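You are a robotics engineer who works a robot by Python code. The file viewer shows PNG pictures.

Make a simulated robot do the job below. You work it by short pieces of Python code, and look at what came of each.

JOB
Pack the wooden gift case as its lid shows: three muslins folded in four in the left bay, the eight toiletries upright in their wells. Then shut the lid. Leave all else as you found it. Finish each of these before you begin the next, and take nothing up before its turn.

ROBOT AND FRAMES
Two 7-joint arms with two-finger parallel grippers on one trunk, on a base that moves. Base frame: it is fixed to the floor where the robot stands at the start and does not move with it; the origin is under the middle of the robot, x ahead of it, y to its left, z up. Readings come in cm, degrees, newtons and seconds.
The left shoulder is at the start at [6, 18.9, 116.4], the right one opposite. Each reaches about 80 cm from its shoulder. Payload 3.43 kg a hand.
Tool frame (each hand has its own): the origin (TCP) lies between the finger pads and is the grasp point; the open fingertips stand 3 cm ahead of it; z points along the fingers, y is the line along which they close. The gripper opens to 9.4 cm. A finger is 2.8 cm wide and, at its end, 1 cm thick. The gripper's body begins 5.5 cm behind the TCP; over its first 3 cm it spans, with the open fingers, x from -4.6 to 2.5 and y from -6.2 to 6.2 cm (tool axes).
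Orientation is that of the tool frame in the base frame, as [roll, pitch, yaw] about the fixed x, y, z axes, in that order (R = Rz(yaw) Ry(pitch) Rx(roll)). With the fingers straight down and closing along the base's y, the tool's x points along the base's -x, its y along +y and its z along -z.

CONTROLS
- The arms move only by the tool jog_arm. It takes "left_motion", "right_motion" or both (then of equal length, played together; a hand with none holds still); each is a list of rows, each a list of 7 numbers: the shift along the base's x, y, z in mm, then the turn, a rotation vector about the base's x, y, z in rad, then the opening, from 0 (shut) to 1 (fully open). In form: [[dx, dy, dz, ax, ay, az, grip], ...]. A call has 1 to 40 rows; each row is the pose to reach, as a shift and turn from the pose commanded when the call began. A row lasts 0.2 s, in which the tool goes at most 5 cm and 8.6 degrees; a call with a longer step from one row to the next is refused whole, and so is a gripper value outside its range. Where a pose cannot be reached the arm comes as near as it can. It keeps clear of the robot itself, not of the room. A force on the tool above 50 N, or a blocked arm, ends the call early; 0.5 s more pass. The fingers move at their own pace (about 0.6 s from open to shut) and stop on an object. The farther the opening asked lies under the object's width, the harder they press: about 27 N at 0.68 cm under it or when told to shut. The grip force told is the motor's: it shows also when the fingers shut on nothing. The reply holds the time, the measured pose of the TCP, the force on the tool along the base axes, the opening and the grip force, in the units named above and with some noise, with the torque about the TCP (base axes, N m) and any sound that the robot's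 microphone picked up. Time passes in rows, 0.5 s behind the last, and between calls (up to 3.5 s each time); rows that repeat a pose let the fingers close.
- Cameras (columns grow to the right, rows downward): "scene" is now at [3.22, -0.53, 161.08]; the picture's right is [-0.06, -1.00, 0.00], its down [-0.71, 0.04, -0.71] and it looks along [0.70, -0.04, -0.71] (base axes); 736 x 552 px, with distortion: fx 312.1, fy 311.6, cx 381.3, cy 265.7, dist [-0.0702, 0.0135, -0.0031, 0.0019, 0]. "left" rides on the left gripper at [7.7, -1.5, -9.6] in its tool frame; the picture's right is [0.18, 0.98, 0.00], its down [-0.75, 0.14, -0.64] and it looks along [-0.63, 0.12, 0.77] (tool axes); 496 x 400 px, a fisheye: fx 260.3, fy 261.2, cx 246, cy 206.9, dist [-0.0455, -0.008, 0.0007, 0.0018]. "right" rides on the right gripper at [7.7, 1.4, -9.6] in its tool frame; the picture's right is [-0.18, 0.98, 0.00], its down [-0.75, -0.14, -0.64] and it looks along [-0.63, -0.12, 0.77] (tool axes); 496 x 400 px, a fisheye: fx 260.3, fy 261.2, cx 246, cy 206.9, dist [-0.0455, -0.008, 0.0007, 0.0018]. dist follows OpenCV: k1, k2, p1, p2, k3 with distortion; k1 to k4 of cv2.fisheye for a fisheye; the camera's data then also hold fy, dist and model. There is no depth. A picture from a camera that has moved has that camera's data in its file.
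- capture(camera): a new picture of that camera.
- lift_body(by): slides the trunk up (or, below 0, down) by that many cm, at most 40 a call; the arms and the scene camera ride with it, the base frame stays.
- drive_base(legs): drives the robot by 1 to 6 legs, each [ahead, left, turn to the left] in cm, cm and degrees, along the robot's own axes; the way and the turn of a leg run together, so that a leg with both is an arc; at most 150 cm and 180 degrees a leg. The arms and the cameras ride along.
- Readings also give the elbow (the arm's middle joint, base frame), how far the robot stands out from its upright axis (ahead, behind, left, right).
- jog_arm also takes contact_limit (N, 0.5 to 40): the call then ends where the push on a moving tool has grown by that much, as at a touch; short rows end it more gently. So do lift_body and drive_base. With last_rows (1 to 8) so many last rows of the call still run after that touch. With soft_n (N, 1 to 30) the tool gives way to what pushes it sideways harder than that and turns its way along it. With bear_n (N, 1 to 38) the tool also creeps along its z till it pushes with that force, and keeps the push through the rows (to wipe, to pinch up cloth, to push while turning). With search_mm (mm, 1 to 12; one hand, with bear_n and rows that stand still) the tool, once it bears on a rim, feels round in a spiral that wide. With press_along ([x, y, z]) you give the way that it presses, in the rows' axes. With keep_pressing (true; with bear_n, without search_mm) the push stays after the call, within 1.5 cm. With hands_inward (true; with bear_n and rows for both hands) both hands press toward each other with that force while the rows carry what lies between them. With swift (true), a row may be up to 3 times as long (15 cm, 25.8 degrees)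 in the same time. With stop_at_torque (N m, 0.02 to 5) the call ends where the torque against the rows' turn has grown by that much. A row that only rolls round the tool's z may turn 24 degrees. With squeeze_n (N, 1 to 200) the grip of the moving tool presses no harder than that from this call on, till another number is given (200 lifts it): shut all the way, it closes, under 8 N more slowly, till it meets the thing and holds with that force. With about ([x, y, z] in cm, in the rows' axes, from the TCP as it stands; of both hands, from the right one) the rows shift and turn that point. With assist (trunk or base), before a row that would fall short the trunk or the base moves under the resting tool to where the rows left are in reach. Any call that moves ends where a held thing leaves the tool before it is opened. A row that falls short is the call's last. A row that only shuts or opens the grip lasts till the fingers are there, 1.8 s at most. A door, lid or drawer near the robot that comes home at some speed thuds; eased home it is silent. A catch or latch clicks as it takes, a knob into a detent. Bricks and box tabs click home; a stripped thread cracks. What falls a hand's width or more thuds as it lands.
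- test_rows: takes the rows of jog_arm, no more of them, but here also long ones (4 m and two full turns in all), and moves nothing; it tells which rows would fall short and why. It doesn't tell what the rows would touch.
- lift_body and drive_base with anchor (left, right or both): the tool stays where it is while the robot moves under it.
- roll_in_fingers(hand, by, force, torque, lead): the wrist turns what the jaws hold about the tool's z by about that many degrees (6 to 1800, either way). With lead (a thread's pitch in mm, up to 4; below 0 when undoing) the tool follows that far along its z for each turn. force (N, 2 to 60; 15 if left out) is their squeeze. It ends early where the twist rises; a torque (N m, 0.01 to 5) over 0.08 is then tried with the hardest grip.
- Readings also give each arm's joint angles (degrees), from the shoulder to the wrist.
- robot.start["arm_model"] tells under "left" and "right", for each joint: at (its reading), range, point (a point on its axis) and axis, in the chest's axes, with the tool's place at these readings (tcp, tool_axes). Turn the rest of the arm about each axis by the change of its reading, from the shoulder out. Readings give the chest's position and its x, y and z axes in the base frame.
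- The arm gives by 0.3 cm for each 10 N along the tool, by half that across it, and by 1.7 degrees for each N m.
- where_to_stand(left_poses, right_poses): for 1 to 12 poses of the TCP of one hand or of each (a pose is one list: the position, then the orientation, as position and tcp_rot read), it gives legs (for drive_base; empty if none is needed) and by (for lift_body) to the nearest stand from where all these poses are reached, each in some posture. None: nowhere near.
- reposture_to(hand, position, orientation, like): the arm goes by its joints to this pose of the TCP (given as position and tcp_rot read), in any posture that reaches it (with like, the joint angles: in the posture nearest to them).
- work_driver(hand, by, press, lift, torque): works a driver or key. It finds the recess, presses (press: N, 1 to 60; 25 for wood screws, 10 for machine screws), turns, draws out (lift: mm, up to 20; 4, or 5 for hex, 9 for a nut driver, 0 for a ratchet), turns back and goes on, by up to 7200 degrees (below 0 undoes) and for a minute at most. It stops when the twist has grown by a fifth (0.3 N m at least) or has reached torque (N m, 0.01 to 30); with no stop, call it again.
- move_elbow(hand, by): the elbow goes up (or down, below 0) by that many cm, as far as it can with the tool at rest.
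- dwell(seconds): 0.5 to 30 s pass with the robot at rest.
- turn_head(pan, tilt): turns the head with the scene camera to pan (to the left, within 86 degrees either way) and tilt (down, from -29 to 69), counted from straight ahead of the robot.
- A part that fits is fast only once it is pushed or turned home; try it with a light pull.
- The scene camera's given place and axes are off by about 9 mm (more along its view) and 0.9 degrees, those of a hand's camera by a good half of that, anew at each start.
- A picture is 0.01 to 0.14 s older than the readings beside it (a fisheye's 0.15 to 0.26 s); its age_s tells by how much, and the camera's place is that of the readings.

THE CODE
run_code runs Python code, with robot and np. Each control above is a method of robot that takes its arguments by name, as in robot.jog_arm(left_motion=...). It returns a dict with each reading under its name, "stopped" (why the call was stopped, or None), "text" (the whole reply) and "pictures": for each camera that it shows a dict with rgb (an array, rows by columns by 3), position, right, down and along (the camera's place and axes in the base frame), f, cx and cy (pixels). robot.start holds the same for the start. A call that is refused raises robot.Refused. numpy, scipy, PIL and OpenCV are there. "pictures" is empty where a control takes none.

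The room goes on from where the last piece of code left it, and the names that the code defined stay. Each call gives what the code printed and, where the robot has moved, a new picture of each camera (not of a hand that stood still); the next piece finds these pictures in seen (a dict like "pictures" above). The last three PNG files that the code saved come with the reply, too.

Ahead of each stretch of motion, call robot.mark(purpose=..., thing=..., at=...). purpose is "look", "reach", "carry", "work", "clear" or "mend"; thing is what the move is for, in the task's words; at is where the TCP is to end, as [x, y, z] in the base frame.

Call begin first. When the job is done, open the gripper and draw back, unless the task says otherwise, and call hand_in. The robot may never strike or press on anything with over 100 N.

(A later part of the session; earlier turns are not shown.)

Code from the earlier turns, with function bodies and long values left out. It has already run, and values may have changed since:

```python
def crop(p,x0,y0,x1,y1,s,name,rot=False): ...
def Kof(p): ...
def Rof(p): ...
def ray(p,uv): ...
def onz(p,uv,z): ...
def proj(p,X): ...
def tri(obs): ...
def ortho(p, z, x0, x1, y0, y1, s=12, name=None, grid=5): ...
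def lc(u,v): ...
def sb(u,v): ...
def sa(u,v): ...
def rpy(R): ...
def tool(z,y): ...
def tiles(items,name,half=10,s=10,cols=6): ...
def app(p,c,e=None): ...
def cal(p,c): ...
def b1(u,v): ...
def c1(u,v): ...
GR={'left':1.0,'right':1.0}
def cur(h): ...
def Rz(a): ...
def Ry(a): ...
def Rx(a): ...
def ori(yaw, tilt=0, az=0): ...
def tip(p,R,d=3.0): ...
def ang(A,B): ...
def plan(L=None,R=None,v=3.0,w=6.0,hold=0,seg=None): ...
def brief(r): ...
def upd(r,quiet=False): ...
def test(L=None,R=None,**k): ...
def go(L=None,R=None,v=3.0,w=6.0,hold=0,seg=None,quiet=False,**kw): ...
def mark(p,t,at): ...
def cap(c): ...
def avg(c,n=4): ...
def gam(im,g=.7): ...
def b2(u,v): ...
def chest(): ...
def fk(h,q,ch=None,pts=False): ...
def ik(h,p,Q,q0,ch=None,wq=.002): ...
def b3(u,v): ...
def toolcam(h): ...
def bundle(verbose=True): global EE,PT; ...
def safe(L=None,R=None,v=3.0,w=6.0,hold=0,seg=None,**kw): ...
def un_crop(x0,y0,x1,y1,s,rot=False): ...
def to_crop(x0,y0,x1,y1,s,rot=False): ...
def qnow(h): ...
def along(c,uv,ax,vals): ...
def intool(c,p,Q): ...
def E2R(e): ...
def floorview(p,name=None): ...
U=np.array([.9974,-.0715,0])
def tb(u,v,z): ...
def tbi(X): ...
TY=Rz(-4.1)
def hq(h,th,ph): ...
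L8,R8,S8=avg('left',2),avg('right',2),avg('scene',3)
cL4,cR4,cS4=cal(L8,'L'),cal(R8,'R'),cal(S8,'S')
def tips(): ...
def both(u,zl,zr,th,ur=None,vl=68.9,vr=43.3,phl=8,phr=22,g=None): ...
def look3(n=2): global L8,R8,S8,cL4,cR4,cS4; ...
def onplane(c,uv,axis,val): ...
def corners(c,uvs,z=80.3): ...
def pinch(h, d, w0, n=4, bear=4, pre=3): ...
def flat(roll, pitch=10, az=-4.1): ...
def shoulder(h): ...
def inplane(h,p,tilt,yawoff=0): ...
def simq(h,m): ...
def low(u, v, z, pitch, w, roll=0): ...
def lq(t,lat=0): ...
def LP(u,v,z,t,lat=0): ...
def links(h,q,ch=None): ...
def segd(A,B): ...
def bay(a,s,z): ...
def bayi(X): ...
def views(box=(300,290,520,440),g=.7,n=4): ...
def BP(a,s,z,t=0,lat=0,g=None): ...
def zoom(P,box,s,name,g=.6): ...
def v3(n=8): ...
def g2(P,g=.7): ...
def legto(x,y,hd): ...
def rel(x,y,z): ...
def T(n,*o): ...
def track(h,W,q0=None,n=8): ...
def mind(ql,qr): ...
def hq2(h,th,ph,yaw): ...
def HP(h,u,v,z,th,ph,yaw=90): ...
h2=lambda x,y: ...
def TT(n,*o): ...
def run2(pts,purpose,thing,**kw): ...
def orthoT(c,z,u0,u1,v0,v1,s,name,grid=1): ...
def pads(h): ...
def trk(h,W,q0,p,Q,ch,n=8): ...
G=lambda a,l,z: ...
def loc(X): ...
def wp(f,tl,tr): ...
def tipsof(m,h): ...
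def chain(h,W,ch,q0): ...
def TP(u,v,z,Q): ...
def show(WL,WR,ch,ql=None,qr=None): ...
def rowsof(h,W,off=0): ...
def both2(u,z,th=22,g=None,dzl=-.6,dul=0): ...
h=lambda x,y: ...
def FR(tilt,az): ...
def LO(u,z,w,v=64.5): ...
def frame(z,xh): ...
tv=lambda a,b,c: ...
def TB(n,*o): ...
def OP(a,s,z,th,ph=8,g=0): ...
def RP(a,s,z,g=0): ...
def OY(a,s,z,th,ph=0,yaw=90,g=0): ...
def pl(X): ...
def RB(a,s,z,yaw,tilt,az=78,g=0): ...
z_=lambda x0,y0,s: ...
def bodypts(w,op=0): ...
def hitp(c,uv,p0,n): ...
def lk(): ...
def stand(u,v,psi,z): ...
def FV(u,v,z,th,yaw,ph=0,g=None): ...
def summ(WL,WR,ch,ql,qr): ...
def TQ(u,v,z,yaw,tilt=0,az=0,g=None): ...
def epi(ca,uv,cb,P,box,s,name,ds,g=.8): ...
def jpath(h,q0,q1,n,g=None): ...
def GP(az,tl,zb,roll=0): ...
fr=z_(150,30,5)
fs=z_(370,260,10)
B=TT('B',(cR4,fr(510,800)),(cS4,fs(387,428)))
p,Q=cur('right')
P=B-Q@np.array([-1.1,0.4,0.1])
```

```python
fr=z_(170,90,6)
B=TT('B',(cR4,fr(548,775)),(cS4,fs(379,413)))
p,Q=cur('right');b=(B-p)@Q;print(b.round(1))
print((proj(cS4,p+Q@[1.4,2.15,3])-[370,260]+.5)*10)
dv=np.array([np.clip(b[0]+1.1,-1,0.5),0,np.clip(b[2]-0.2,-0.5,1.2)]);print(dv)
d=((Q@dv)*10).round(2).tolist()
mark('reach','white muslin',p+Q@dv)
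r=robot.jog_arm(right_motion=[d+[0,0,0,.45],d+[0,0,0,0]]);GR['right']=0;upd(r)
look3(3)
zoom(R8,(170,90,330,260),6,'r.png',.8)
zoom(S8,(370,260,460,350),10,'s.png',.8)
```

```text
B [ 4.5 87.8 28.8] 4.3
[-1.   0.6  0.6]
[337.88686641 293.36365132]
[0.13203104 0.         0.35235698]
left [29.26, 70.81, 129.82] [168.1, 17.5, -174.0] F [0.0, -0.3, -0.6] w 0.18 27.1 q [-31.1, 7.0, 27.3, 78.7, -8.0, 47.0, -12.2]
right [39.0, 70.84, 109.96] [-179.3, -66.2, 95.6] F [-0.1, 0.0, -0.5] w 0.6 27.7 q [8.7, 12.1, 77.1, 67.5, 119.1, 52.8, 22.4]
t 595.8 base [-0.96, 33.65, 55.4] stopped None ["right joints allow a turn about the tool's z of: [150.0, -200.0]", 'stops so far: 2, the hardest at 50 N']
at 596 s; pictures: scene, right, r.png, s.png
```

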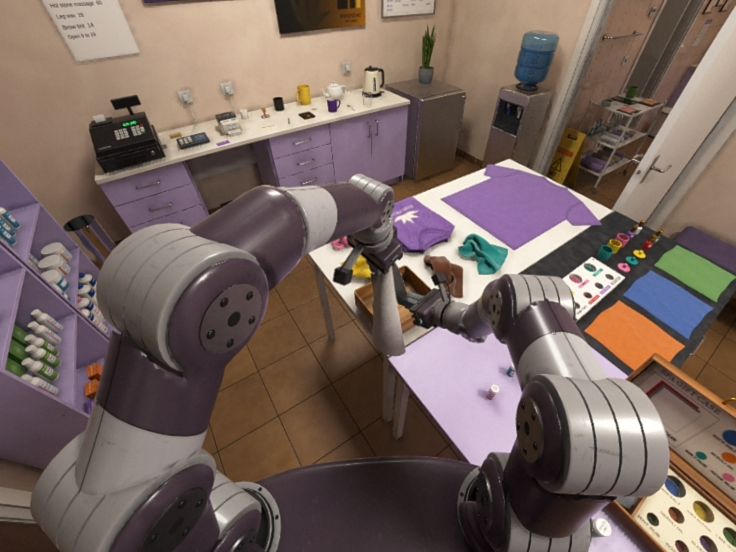

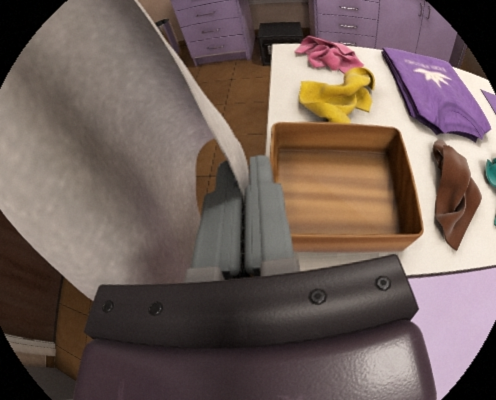

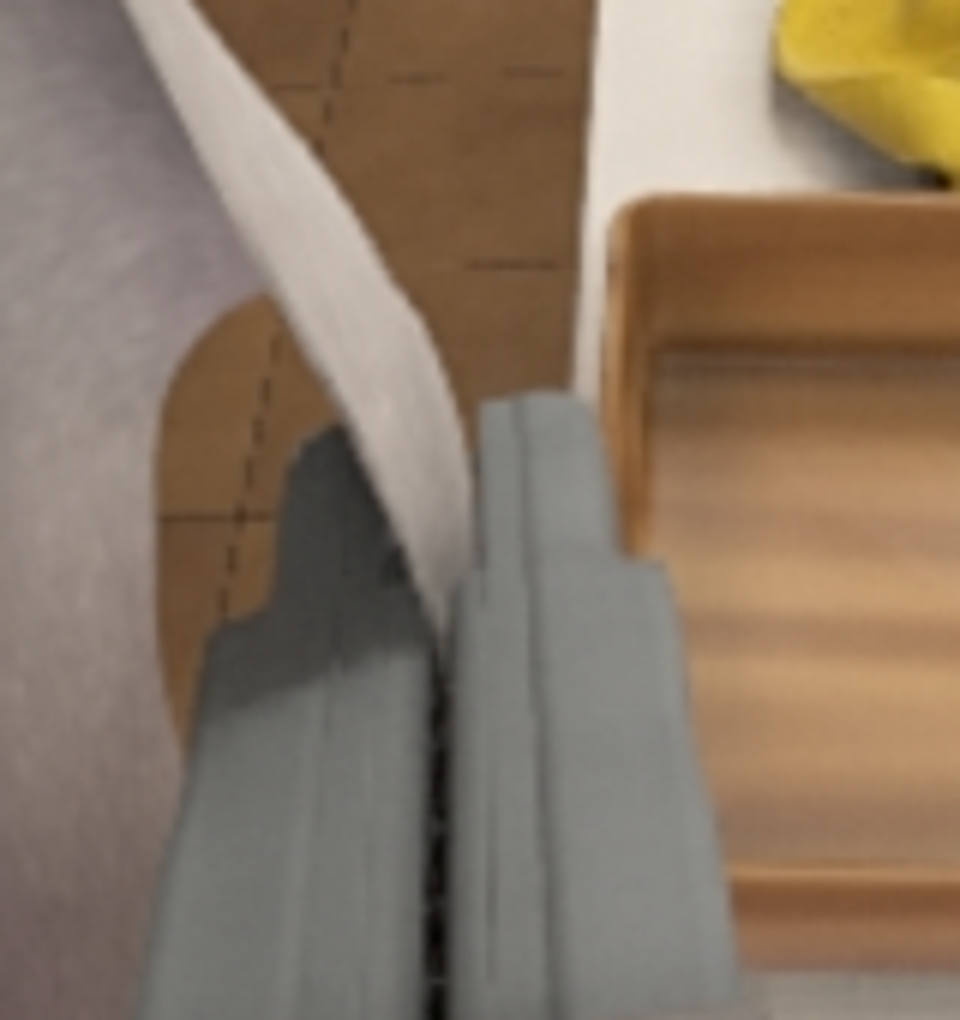

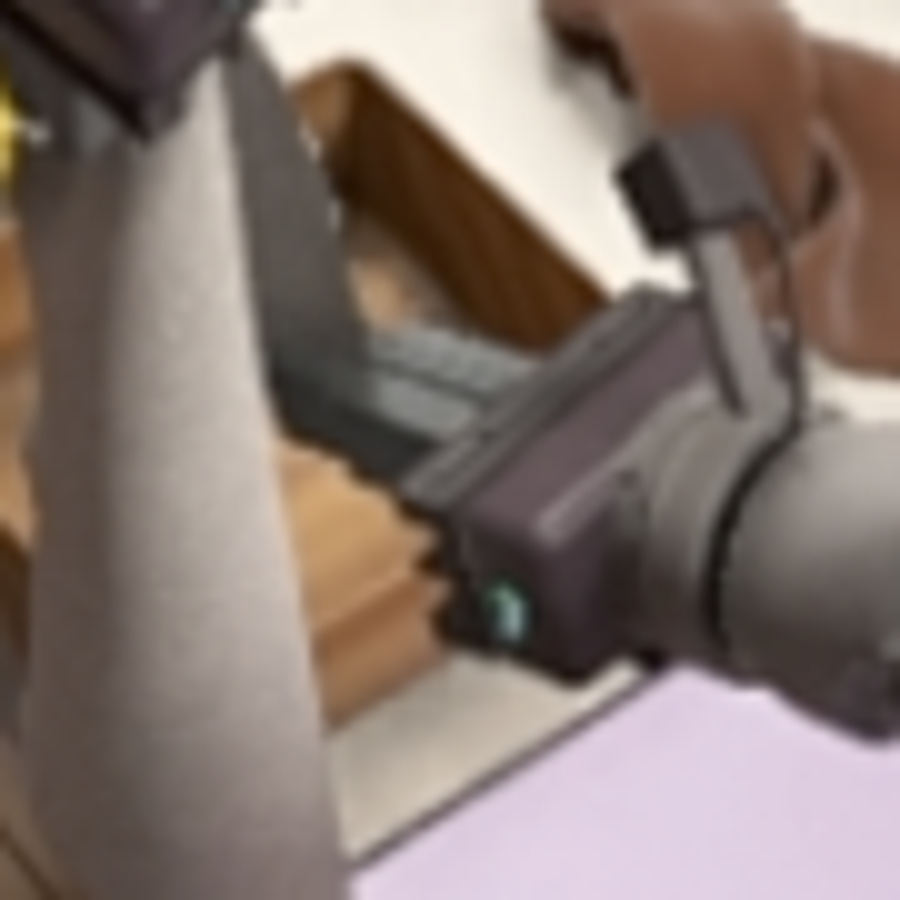

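```python
UL,UR=-1.6,21.6
def F2(v,z,th,g=None,dz=0,dv=0): return FV(UL,v,z,th,-90,0,g),FV(UR,v+dv,z+dz,th,-90,2,g)
WL=[TQ(-4,84,46,8,18,55),TQ(-2.5,77,41,3,13,70),F2(68,32,8)[0]]
WR=[TQ(11,85,36,-50,45,102),TQ(18,77,39,-20,22,100),F2(68,32,8)[1]]
P2=[F2(*a) for a in ((67,25,8),(73,22.5,14),(80,17,20),(89,12.9,25),(86,9.5,25),(80,5.5,22),(73,2.2,20))]
AL=WL+[p[0] for p in P2];AR=WR+[p[1] for p in P2]
show([w[:2] for w in AL],[w[:2] for w in AR],chest())
print([np.linalg.norm(l[0]+3*l[1][:,2]-r[0]-3*r[1][:,2]).round(1) for l,r in zip(WL,WR)])
print(robot.test_rows(left_motion=rowsof('left',AL),right_motion=rowsof('right',AR))['text'])
```

```text
[-38  10  27  77 -12  52  -8] 0 [18  4 56 77 70 41 37] 0 20.8
   [-47  15  28  76 -13  55  -2] 0 [23  8 42 73 26 50 41] 0 18.6
   [-57  24  32  73 -10  50   4] 0 [29 13 46 72 11 48 23] 0 16.9
   [-58  31  36  72 -12  42   8] 0 [30 19 51 70 13 39 19] 0 17.5
   [-54  35  37  69 -22  39  11] 0 [26 26 51 64 22 36 15] 0 18.6
   [-48  44  39  62 -35  36  17] 0 [21 40 50 51 33 32 11] 0 20.1
   [-40  56  36  52 -44  35  16] 0 [15 62 38 36 36 33 15] 0 20.1
   [-43  60  38  49 -46  34  22] 0 [18 62 43 35 41 31  7] 0 21.1
   [-49  65  38  47 -43  33  27] 0 [22 62 49 35 43 28  0] 0 20.5
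   [-57  70  38  44 -39  33  31] 0 [ 29  61  57  34  45  26 -10] 0 20.3
[np.float64(18.1), np.float64(20.6), np.float64(23.2)]
every row is in reach
at 596 s; pictures: scene
```

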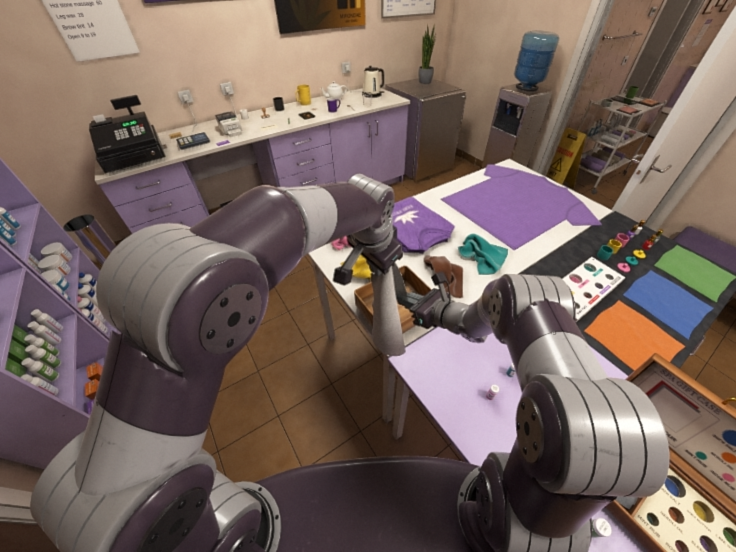

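```python
WL[-1],WR[-1]=F2(69,32,10)
mark('carry','white muslin',WR[-1][0])
safe(L=WL,R=WR,v=2.3,w=6,hold=3)
views((380,270,560,440),.8,5)
zoom(S8,(380,270,560,440),6,'s.png',.8)
```

```text
left [32.11, 51.76, 115.0] [170.0, 0.0, 175.9] F [0.0, -0.1, -0.2] w 0.18 26.8 q [-57.0, 24.1, 31.8, 74.2, -13.1, 50.1, 5.8]
right [55.25, 50.12, 114.93] [170.0, -2.3, 176.4] F [-0.3, -0.1, -0.4] w 0.6 27.3 q [29.1, 14.0, 43.6, 73.7, 13.6, 46.4, 21.0]
t 601.1 base [-0.97, 33.65, 55.4] stopped None ["left joints allow a turn about the tool's z of: [170.0, -160.0]", "right joints allow a turn about the tool's z of: [150.0, -190.0]", 'stops so far: 2, the hardest at 50 N']
at 602 s; pictures: scene, right, left, l.png, r.png, s.png
```

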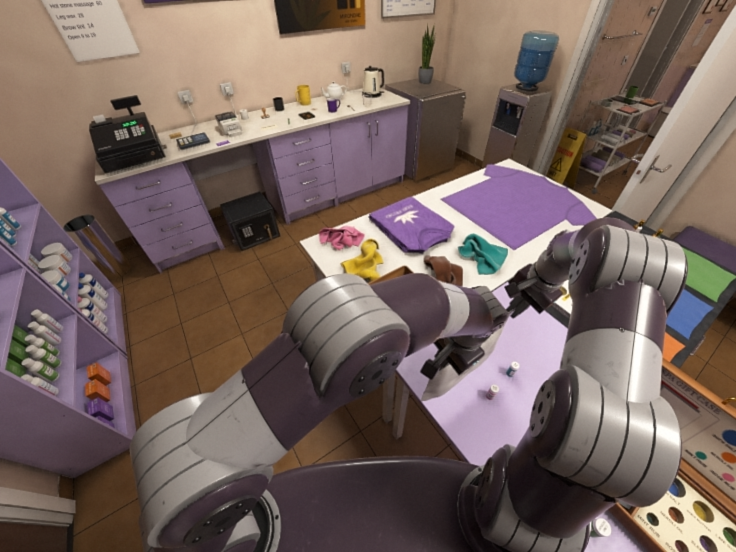

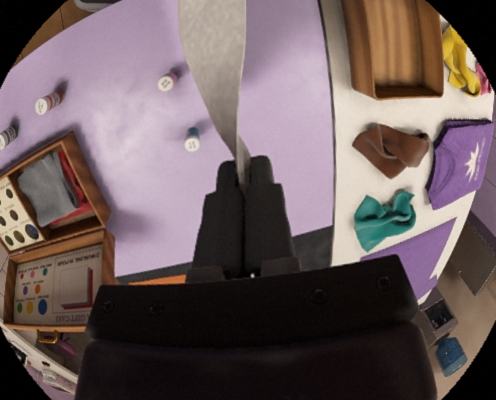

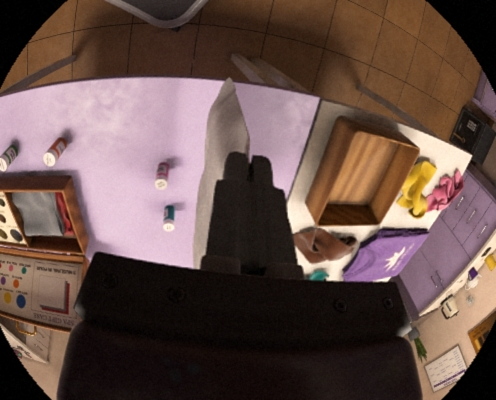

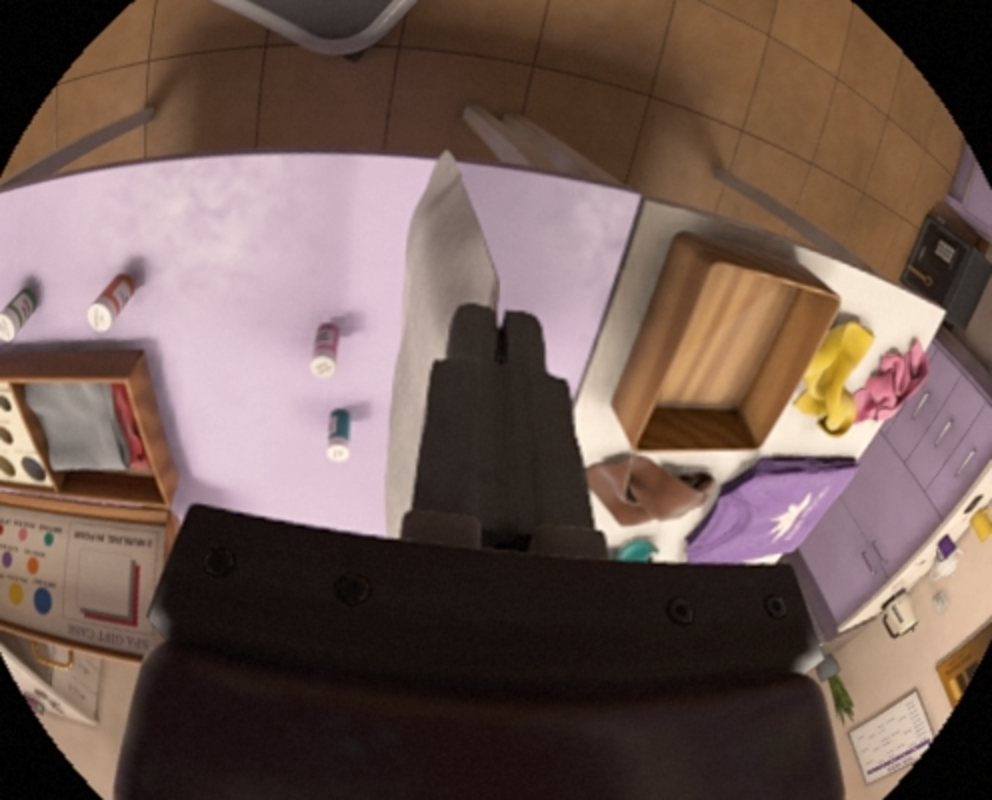

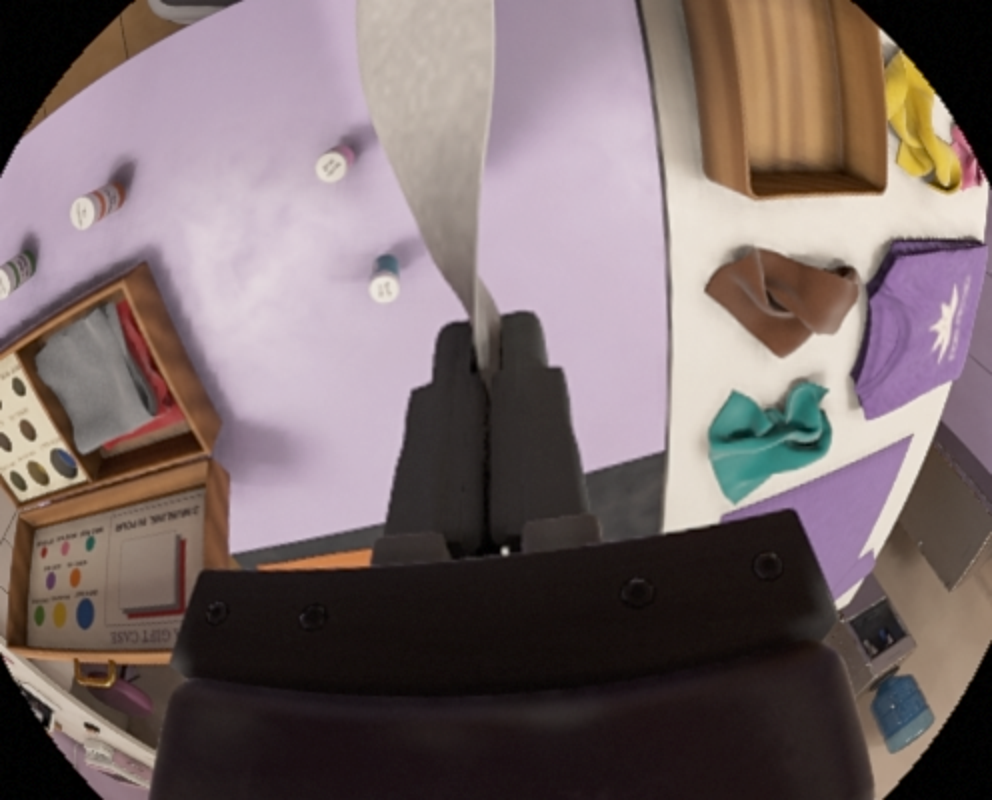

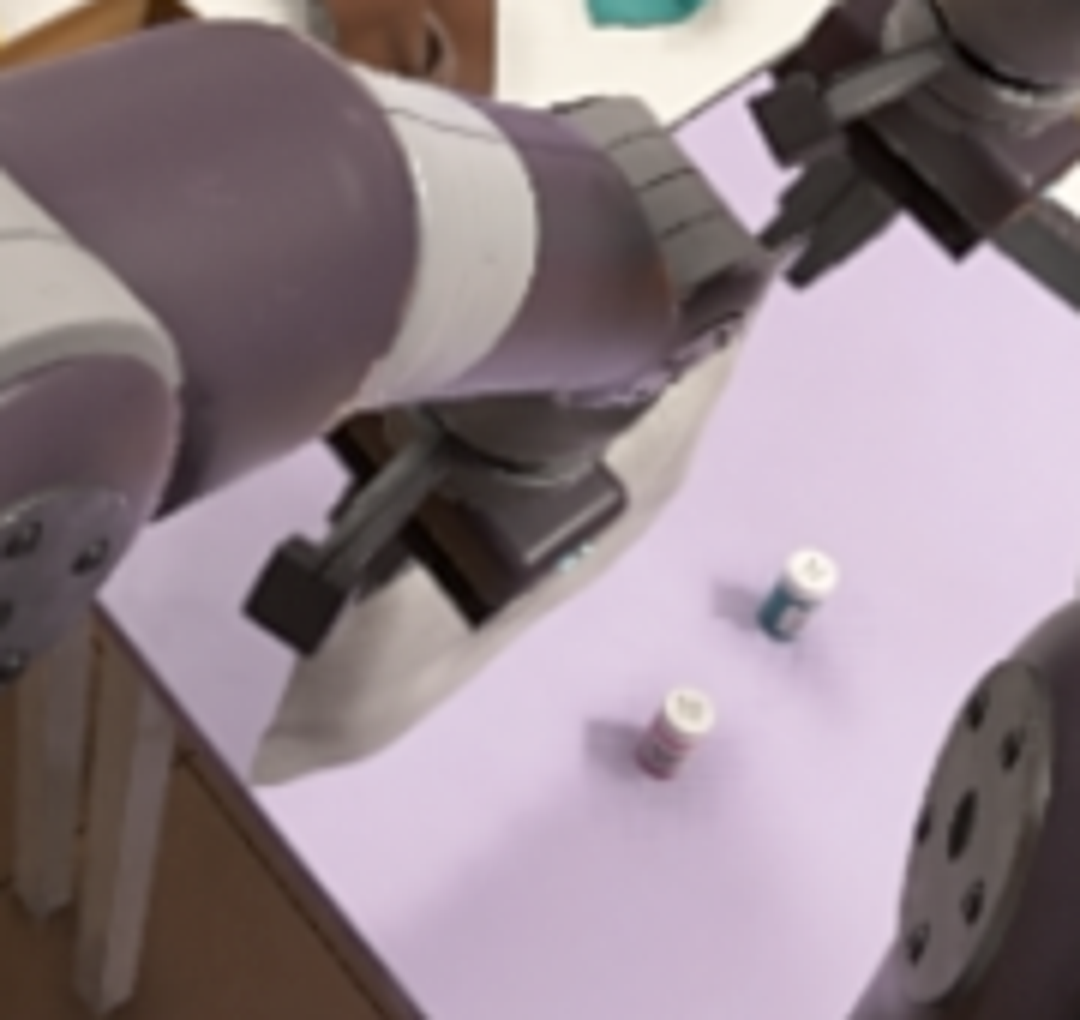

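```python
fs=z_(380,270,6)
TT('near corner',(cL4,h(447,150)),(cS4,fs(252,783)))
for q in ((380,750),(500,655),(680,490)): print(tbi(onz(cS4,fs(*q),88.2)))
for q in ((410,215),(403,300),(387,500)): print(tbi(onz(cL4,h(*q),88.2)))
for q in ((358,50),(385,160),(440,270),(500,320)): print(tbi(onz(cR4,h(*q),88.2)))
print('edge',[tbi(onz(cL4,h(*q),80)) for q in ((300,152),(447,158),(640,193))],[tbi(onz(cS4,fs(*q),80)) for q in ((100,600),(430,1015))])
tips()
```

```text
near corner [-3.  69.8 10.4] 1.6
[ 3.4 68.3  8.2]
[11.2 68.4  8.2]
[25.1 69.5  8.2]
[ 2.8 68.   8.2]
[ 9.9 68.3  8.2]
[33.6 68.4  8.2]
[ 9.5 65.9  8.2]
[18.  65.9  8.2]
[27.1 67.8  8.2]
[32.4 71.4  8.2]
edge [array([ 0.1, 58.4,  0. ]), array([-0. , 71.1,  0. ]), array([ 0.1, 89.6,  0. ])] [array([-0.1, 84.7,  0. ]), array([ 0. , 59.3,  0. ])]
left tip [-1.6 68.9 32. ]
right tip [21.5 69.  32. ]
at 602 s; pictures: none, as the robot has not moved
```

```python
UR=21.9
P2=[F2(*a) for a in ((69.8,26,12),(73.5,22.6,15),(80,17.3,20),(86,13.2,24),(89.3,12.6,26))]
mark('work','white muslin',P2[-1][1][0])
safe(L=[p[0] for p in P2],R=[p[1] for p in P2],v=2.0,w=5,hold=1)
views((380,270,560,440),.8,5)
orthoT(cS4,0.3,-8,28,62,94,30,'s.png',2)
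```

```text
left [33.45, 71.32, 95.2] [154.4, 0.1, 175.9] F [0.0, -0.2, -0.3] w 0.18 27.0 q [-39.5, 56.3, 36.8, 51.8, -45.9, 34.3, 18.3]
right [57.02, 69.51, 95.31] [153.9, -1.7, 176.9] F [-0.5, -0.2, -1.2] w 0.6 26.8 q [15.5, 62.2, 36.2, 38.0, 39.3, 32.3, 11.9]
t 605.3 base [-0.97, 33.65, 55.4] stopped None ["left joints allow a turn about the tool's z of: [200.0, -170.0]", "right joints allow a turn about the tool's z of: [170.0, -190.0]", 'stops so far: 2, the hardest at 50 N']
at 605 s; pictures: scene, right, left, l.png, r.png, s.png
```

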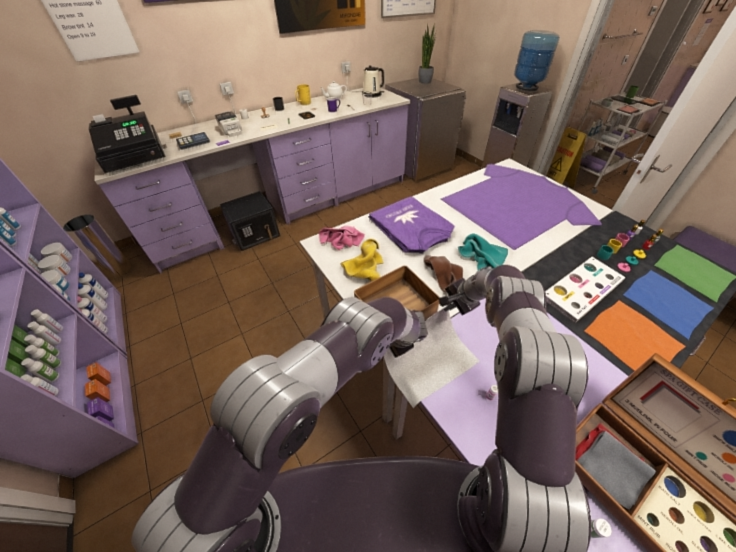

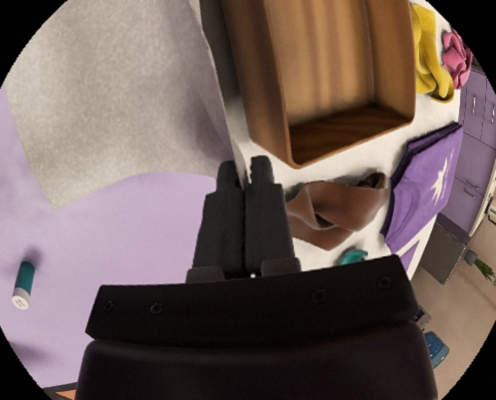

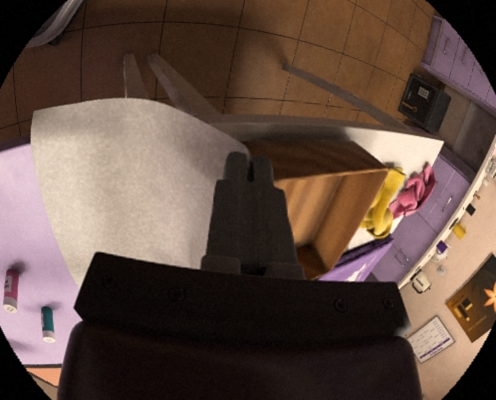

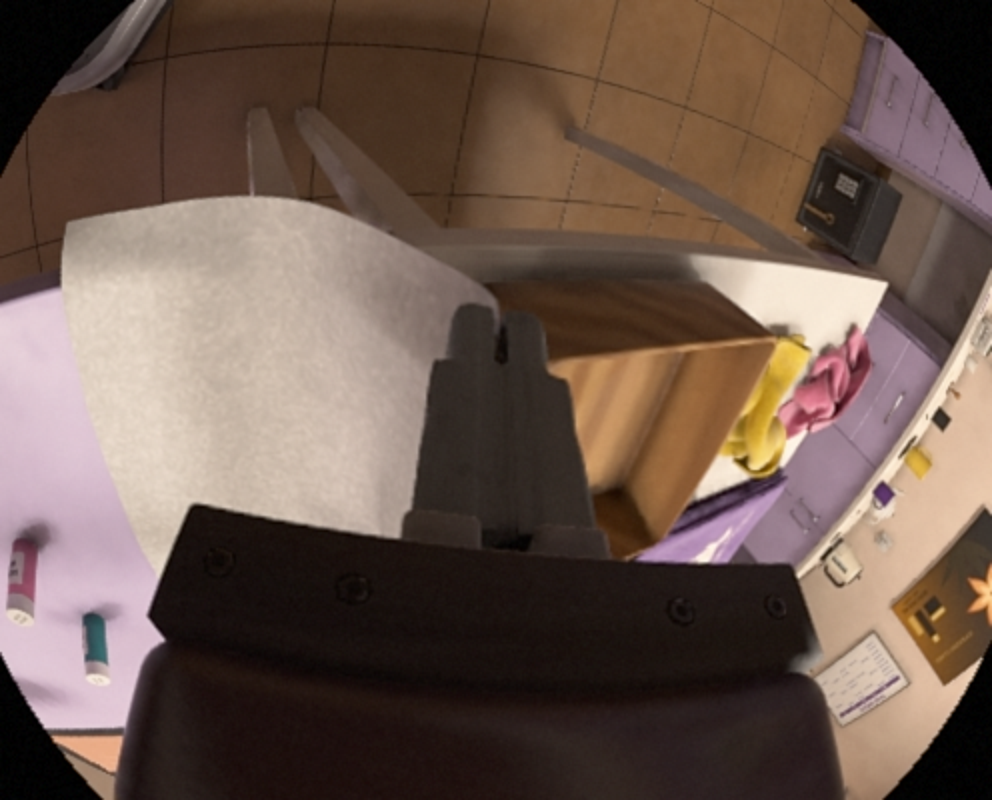

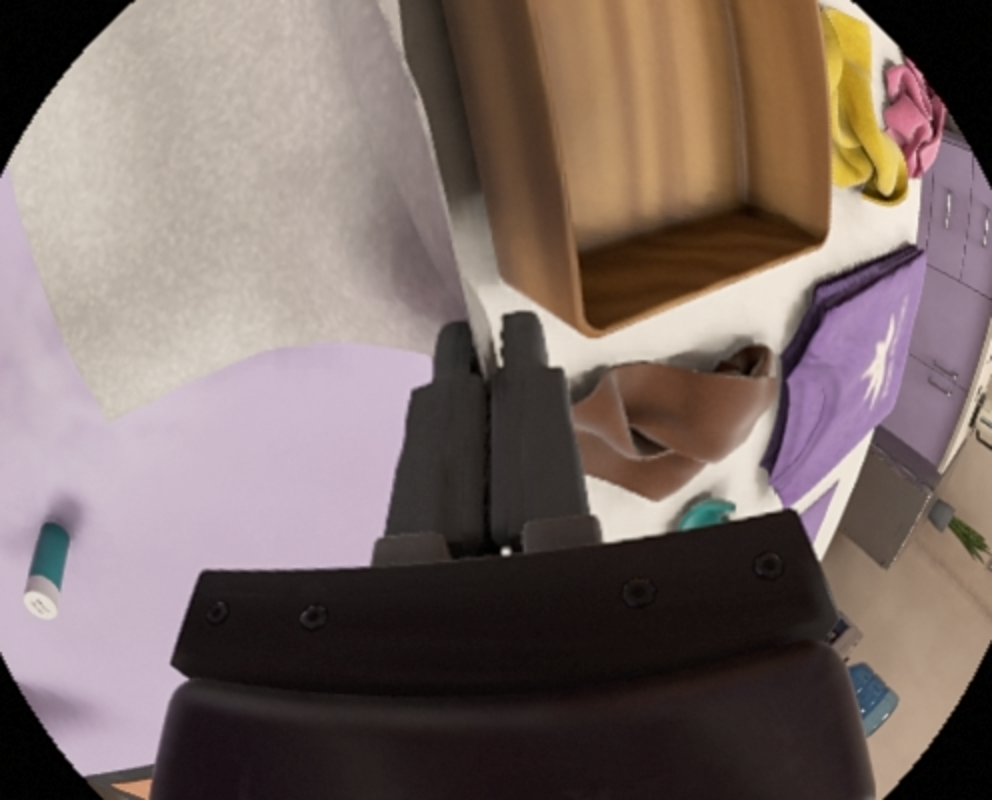

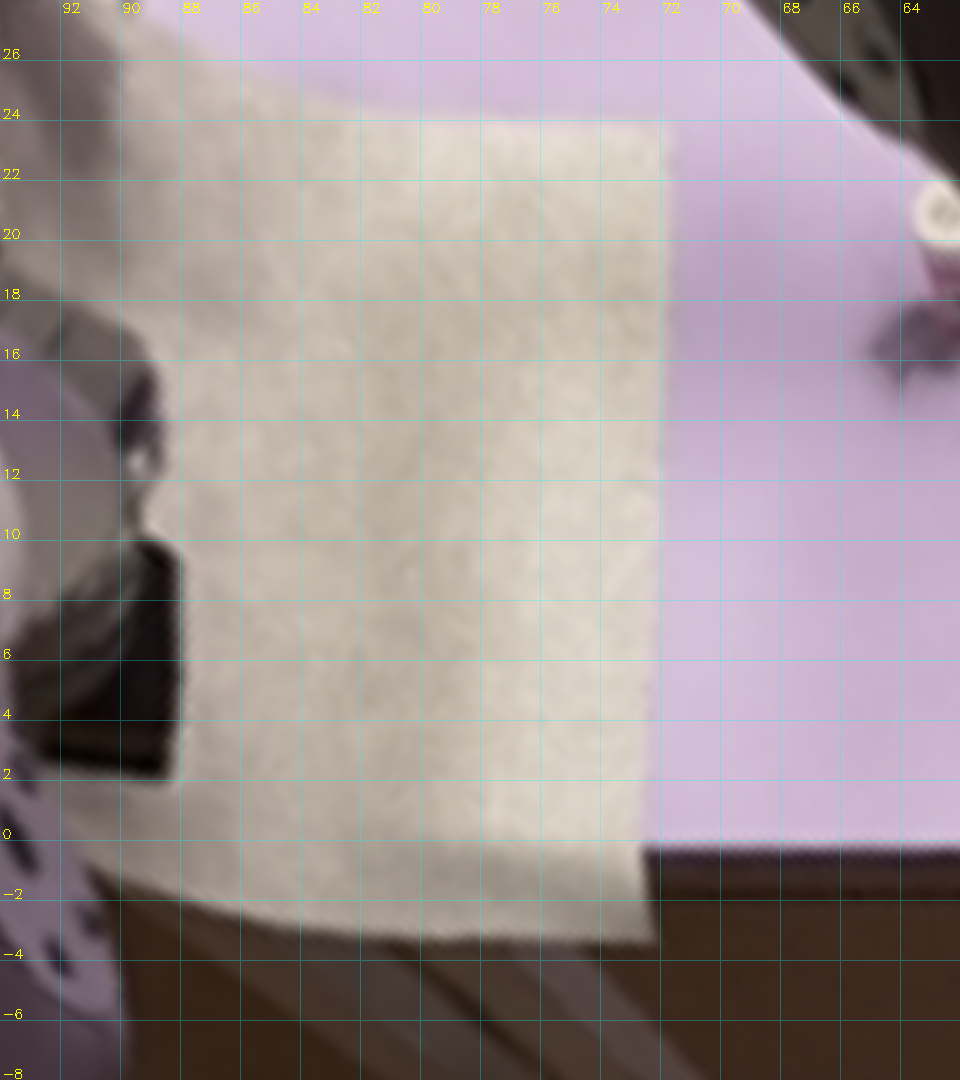

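```python
zoom(S8,(375,300,485,415),9,'s.png',1.0)
e=[(67,222),(110,211),(150,203),(200,198),(250,196),(290,199),(330,208),(370,225),(410,245),(450,268),(490,292)]
for u0 in (-2.7,-3.1):
    X=np.array([hitp(cL4,h(*q),tb(u0,0,0),U) for q in e]);print(u0,[tbi(x)[1:].tolist() for x in X],np.linalg.norm(np.diff(X,axis=0),axis=1).sum())
e=[(112,420),(170,392),(230,365),(280,348),(330,342),(380,346),(430,353)]
for u0 in (23.1,23.5):
    X=np.array([hitp(cR4,h(*q),tb(u0,0,0),U) for q in e]);print(u0,[tbi(x)[1:].tolist() for x in X],np.linalg.norm(np.diff(X,axis=0),axis=1).sum())
print(tbi(onz(cR4,h(112,420),80.2)),tbi(onz(cR4,h(10,180),80.2)),tbi(onz(cL4,h(64,285),80.2)),tbi(onz(cL4,h(155,570),80.2)));tips()
```

```text
-2.7 [[73.6, -0.7], [76.0, -0.8], [78.1, -0.7], [80.7, -0.2], [83.1, 0.5], [84.8, 1.5], [86.3, 3.1], [87.5, 5.4], [88.4, 7.5], [89.1, 9.4], [89.7, 11.1]] 22.596310287628647
-3.1 [[74.1, 0.7], [76.4, 0.6], [78.4, 0.7], [80.8, 1.2], [83.0, 1.8], [84.7, 2.8], [86.1, 4.3], [87.2, 6.4], [88.0, 8.4], [88.7, 10.2], [89.3, 11.8]] 21.267002717460233
23.1 [[73.2, 1.9], [77.0, 2.3], [80.4, 2.6], [82.9, 3.3], [85.1, 4.8], [86.8, 7.0], [88.2, 9.0]] 17.738944122656093
23.5 [[72.6, 0.8], [76.6, 1.3], [80.2, 1.6], [82.8, 2.3], [85.1, 3.9], [86.9, 6.2], [88.3, 8.3]] 18.548948923215395
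[23.7 72.3  0.2] [ 9.5 72.4  0.2] [ 0.1 73.2  0.2] [23.1 72.2  0.2]
left tip [-1.6 89.3 12.5]
right tip [21.9 89.2 12.6]
at 605 s; pictures: s.png
```

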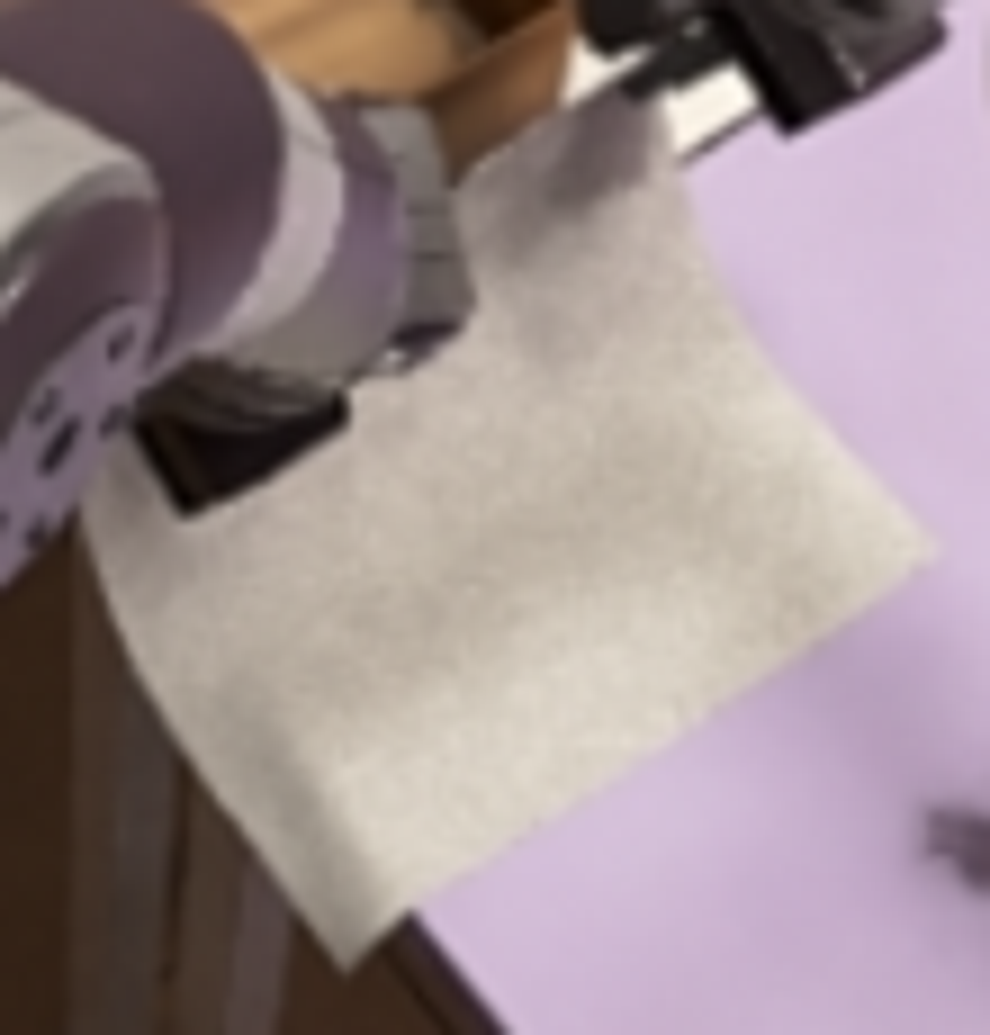

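```python
P2=[F2(*a,dv=d) for a,d in (((87.8,9.6,26),-.2),((84,6.3,26),-.5),((80.5,4.0,26),-.8),((77.3,2.2,26),-.9))]
mark('work','white muslin',P2[-1][1][0])
safe(L=[p[0] for p in P2],R=[p[1] for p in P2],v=1.6,w=5)
views((380,270,560,440),.8,5)
orthoT(cS4,0.5,-8,28,62,94,30,'s.png',2)
print(tbi(onz(cR4,h(112,420),80.2)))
```

```text
left [32.57, 59.33, 84.91] [153.9, -0.1, 175.9] F [0.0, 0.0, -0.2] w 0.18 27.1 q [-54.3, 71.9, 37.5, 42.7, -48.9, 35.5, 37.0]
right [56.09, 56.84, 84.88] [154.3, -2.1, 176.4] F [-0.4, -0.2, -0.7] w 0.6 27.0 q [27.7, 64.0, 57.0, 28.9, 54.3, 28.4, -16.4]
t 608.3 base [-0.96, 33.65, 55.4] stopped None ["left joints allow a turn about the tool's z of: [220.0, -100.0]", "right joints allow a turn about the tool's z of: [220.0, -170.0]", 'stops so far: 2, the hardest at 50 N']
[19.6 64.9  0.2]
at 608 s; pictures: scene, right, left, l.png, r.png, s.png
```

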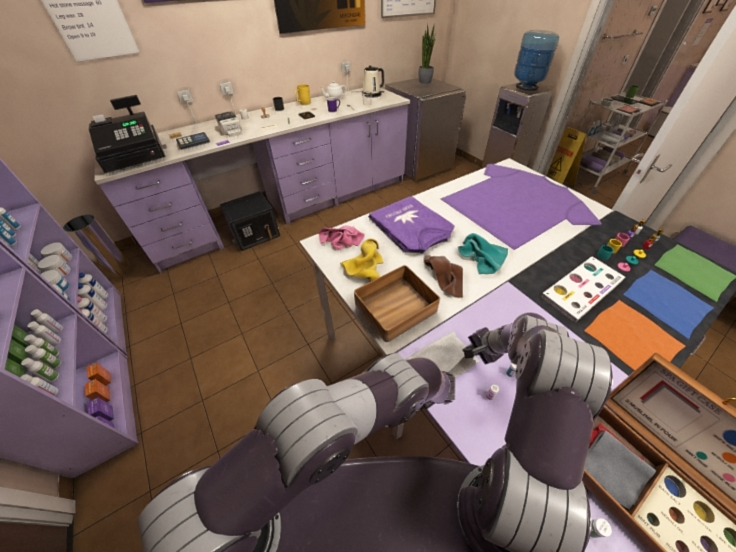

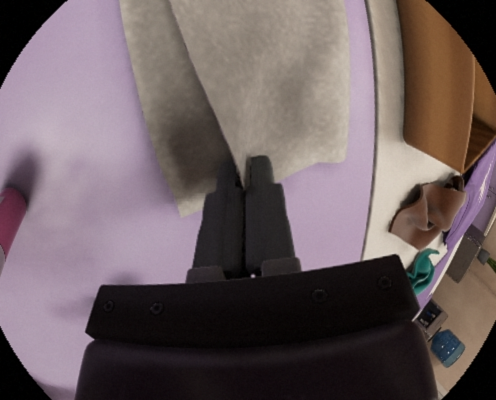

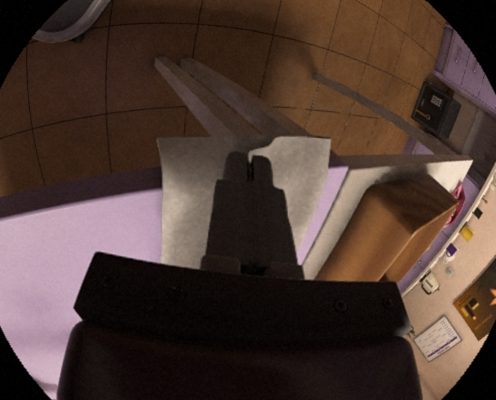

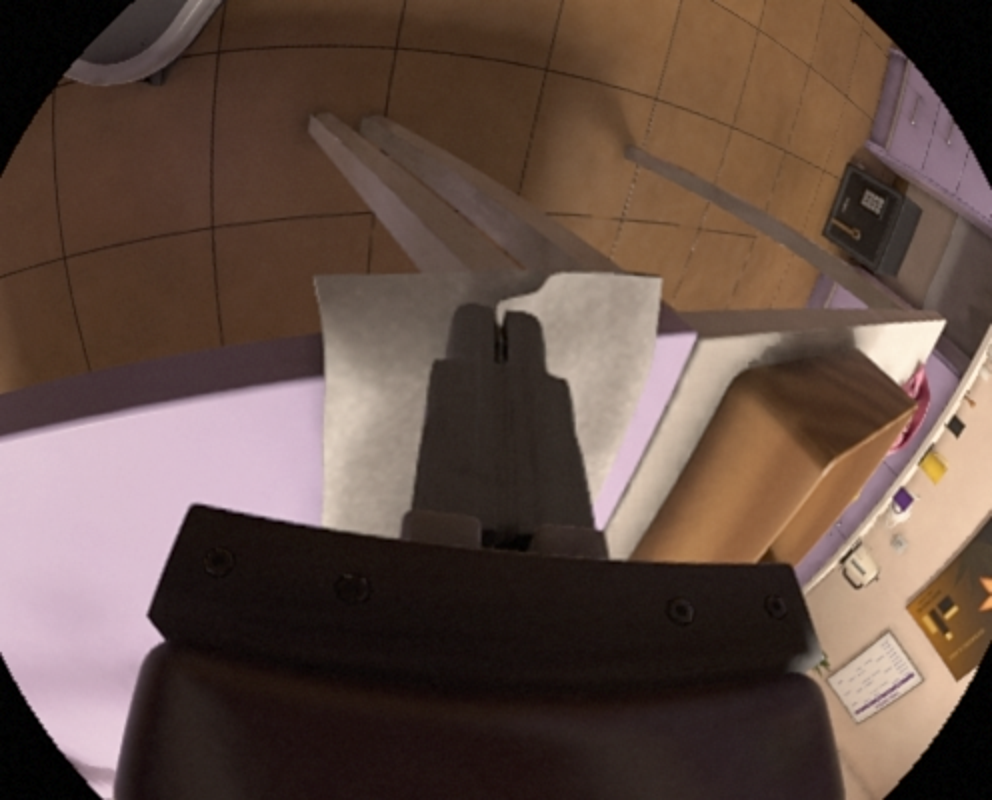

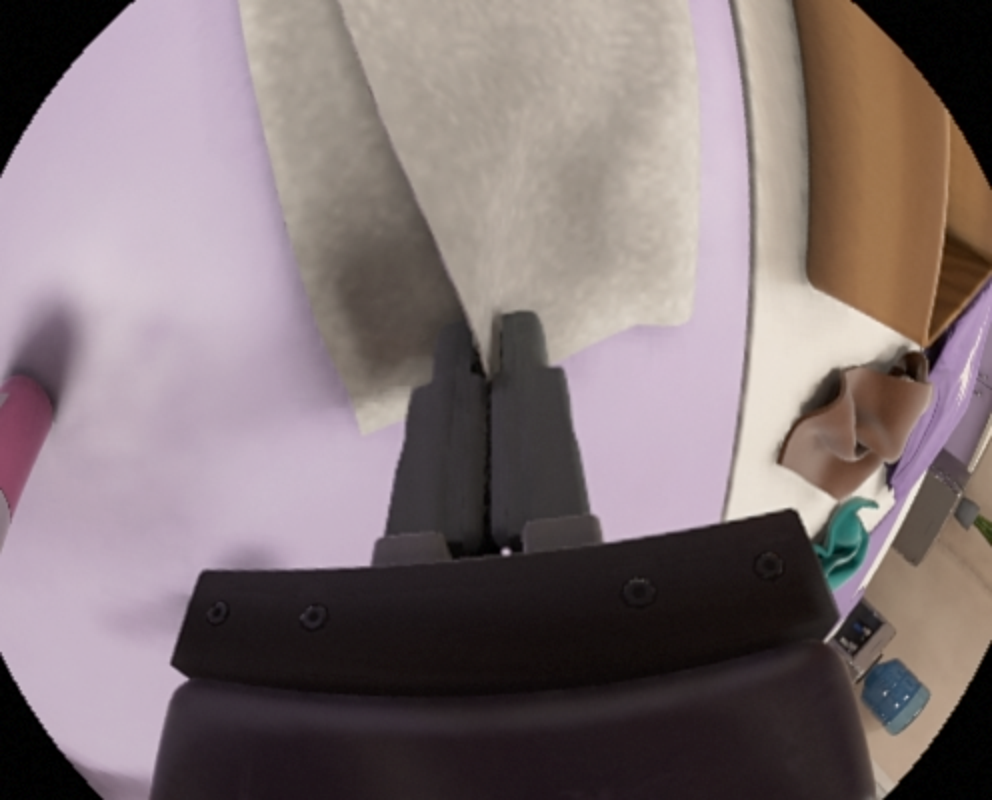

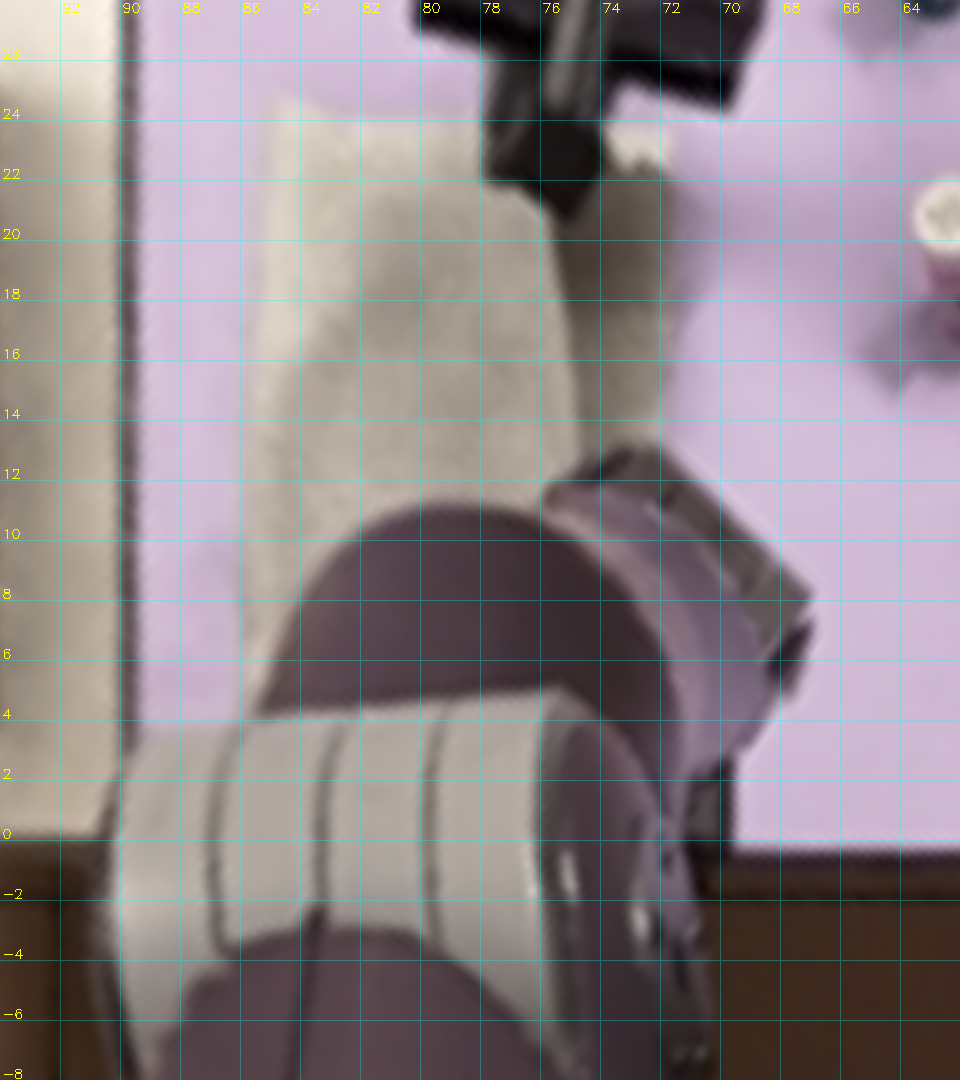

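```python
for z in (.5,.9):
    print('R fold',[tbi(onz(cR4,h(*q),80+z)) for q in ((692,322),(700,150),(688,5))],'L fold',[tbi(onz(cL4,h(*q),80+z)) for q in ((657,345),(625,430),(595,505))])
print('R hem',[tbi(onz(cR4,h(*q),80.15)) for q in ((362,433),(295,250),(240,5))],'L hem',[tbi(onz(cL4,h(*q),80.15)) for q in ((324,375),(323,450),(324,520))])
print('R side',[tbi(onz(cR4,h(*q),80.4)) for q in ((555,362),(635,326))])
print('L edge',[tbi(onz(cL4,h(*q),80)) for q in ((0,440),(320,375),(695,333))])
```

```text
R fold [array([25. , 85.9,  0.5]), array([17.8, 86.7,  0.5]), array([11.9, 87.2,  0.5])] L fold [array([ 0.3, 86.6,  0.5]), array([ 5.2, 86.9,  0.5]), array([11. , 87.3,  0.5])]
R fold [array([24.7, 85.5,  0.9]), array([17.7, 86.3,  0.9]), array([12. , 86.7,  0.9])] L fold [array([-0. , 86.1,  0.9]), array([ 4.8, 86.4,  0.9]), array([10.3, 86.8,  0.9])]
R hem [array([23.9, 72.1,  0.2]), array([17.5, 72.3,  0.2]), array([10.1, 72.7,  0.2])] L hem [array([ 0.1, 72.9,  0.2]), array([ 3.3, 72.8,  0.2]), array([ 7.1, 72.7,  0.2])]
R side [array([24.2, 79.2,  0.4]), array([24.1, 82.9,  0.4])]
L edge [array([ 0.4, 61. ,  0. ]), array([ 0.2, 72.8,  0. ]), array([ 0.2, 89.7,  0. ])]
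at 608 s; pictures: none, as the robot has not moved
```

```python
P2=[F2(76.6,1.9,26,0,dv=-1.0),F2(76.3,2.0,26,.3,dv=-1.0),F2(74,5.5,24,.3,dv=-1.0)]
WL=[p[0] for p in P2]+[FV(-6,75,13,15,-100,-8,.4)];WR=[p[1] for p in P2]+[FV(19,70,17,15,-90,2,.3)]
mark('clear','white muslin',WL[-1][0])
safe(L=WL,R=WR,v=2,w=5,seg=[1.5,2,2.5,4.5])
views((380,270,560,440),.8,5)
orthoT(cS4,0.5,-8,28,62,94,30,'s.png',2)
```

```text
left [27.7, 57.9, 95.92] [163.9, 5.2, 164.0] F [0.1, -0.3, -0.3] w 3.84 0.0 q [-50.0, 32.9, 55.1, 71.7, -54.9, 16.1, 31.8]
right [52.79, 50.94, 99.88] [164.5, -1.8, 176.7] F [0.0, -0.3, -0.5] w 2.79 0.1 q [28.7, 23.4, 62.5, 64.5, 32.9, 26.9, 1.2]
t 611.2 base [-0.96, 33.65, 55.4] stopped None ["left joints allow a turn about the tool's z of: [250.0, -170.0]", "right joints allow a turn about the tool's z of: [190.0, -180.0]", 'stops so far: 2, the hardest at 50 N']
at 611 s; pictures: scene, right, left, l.png, r.png, s.png
```

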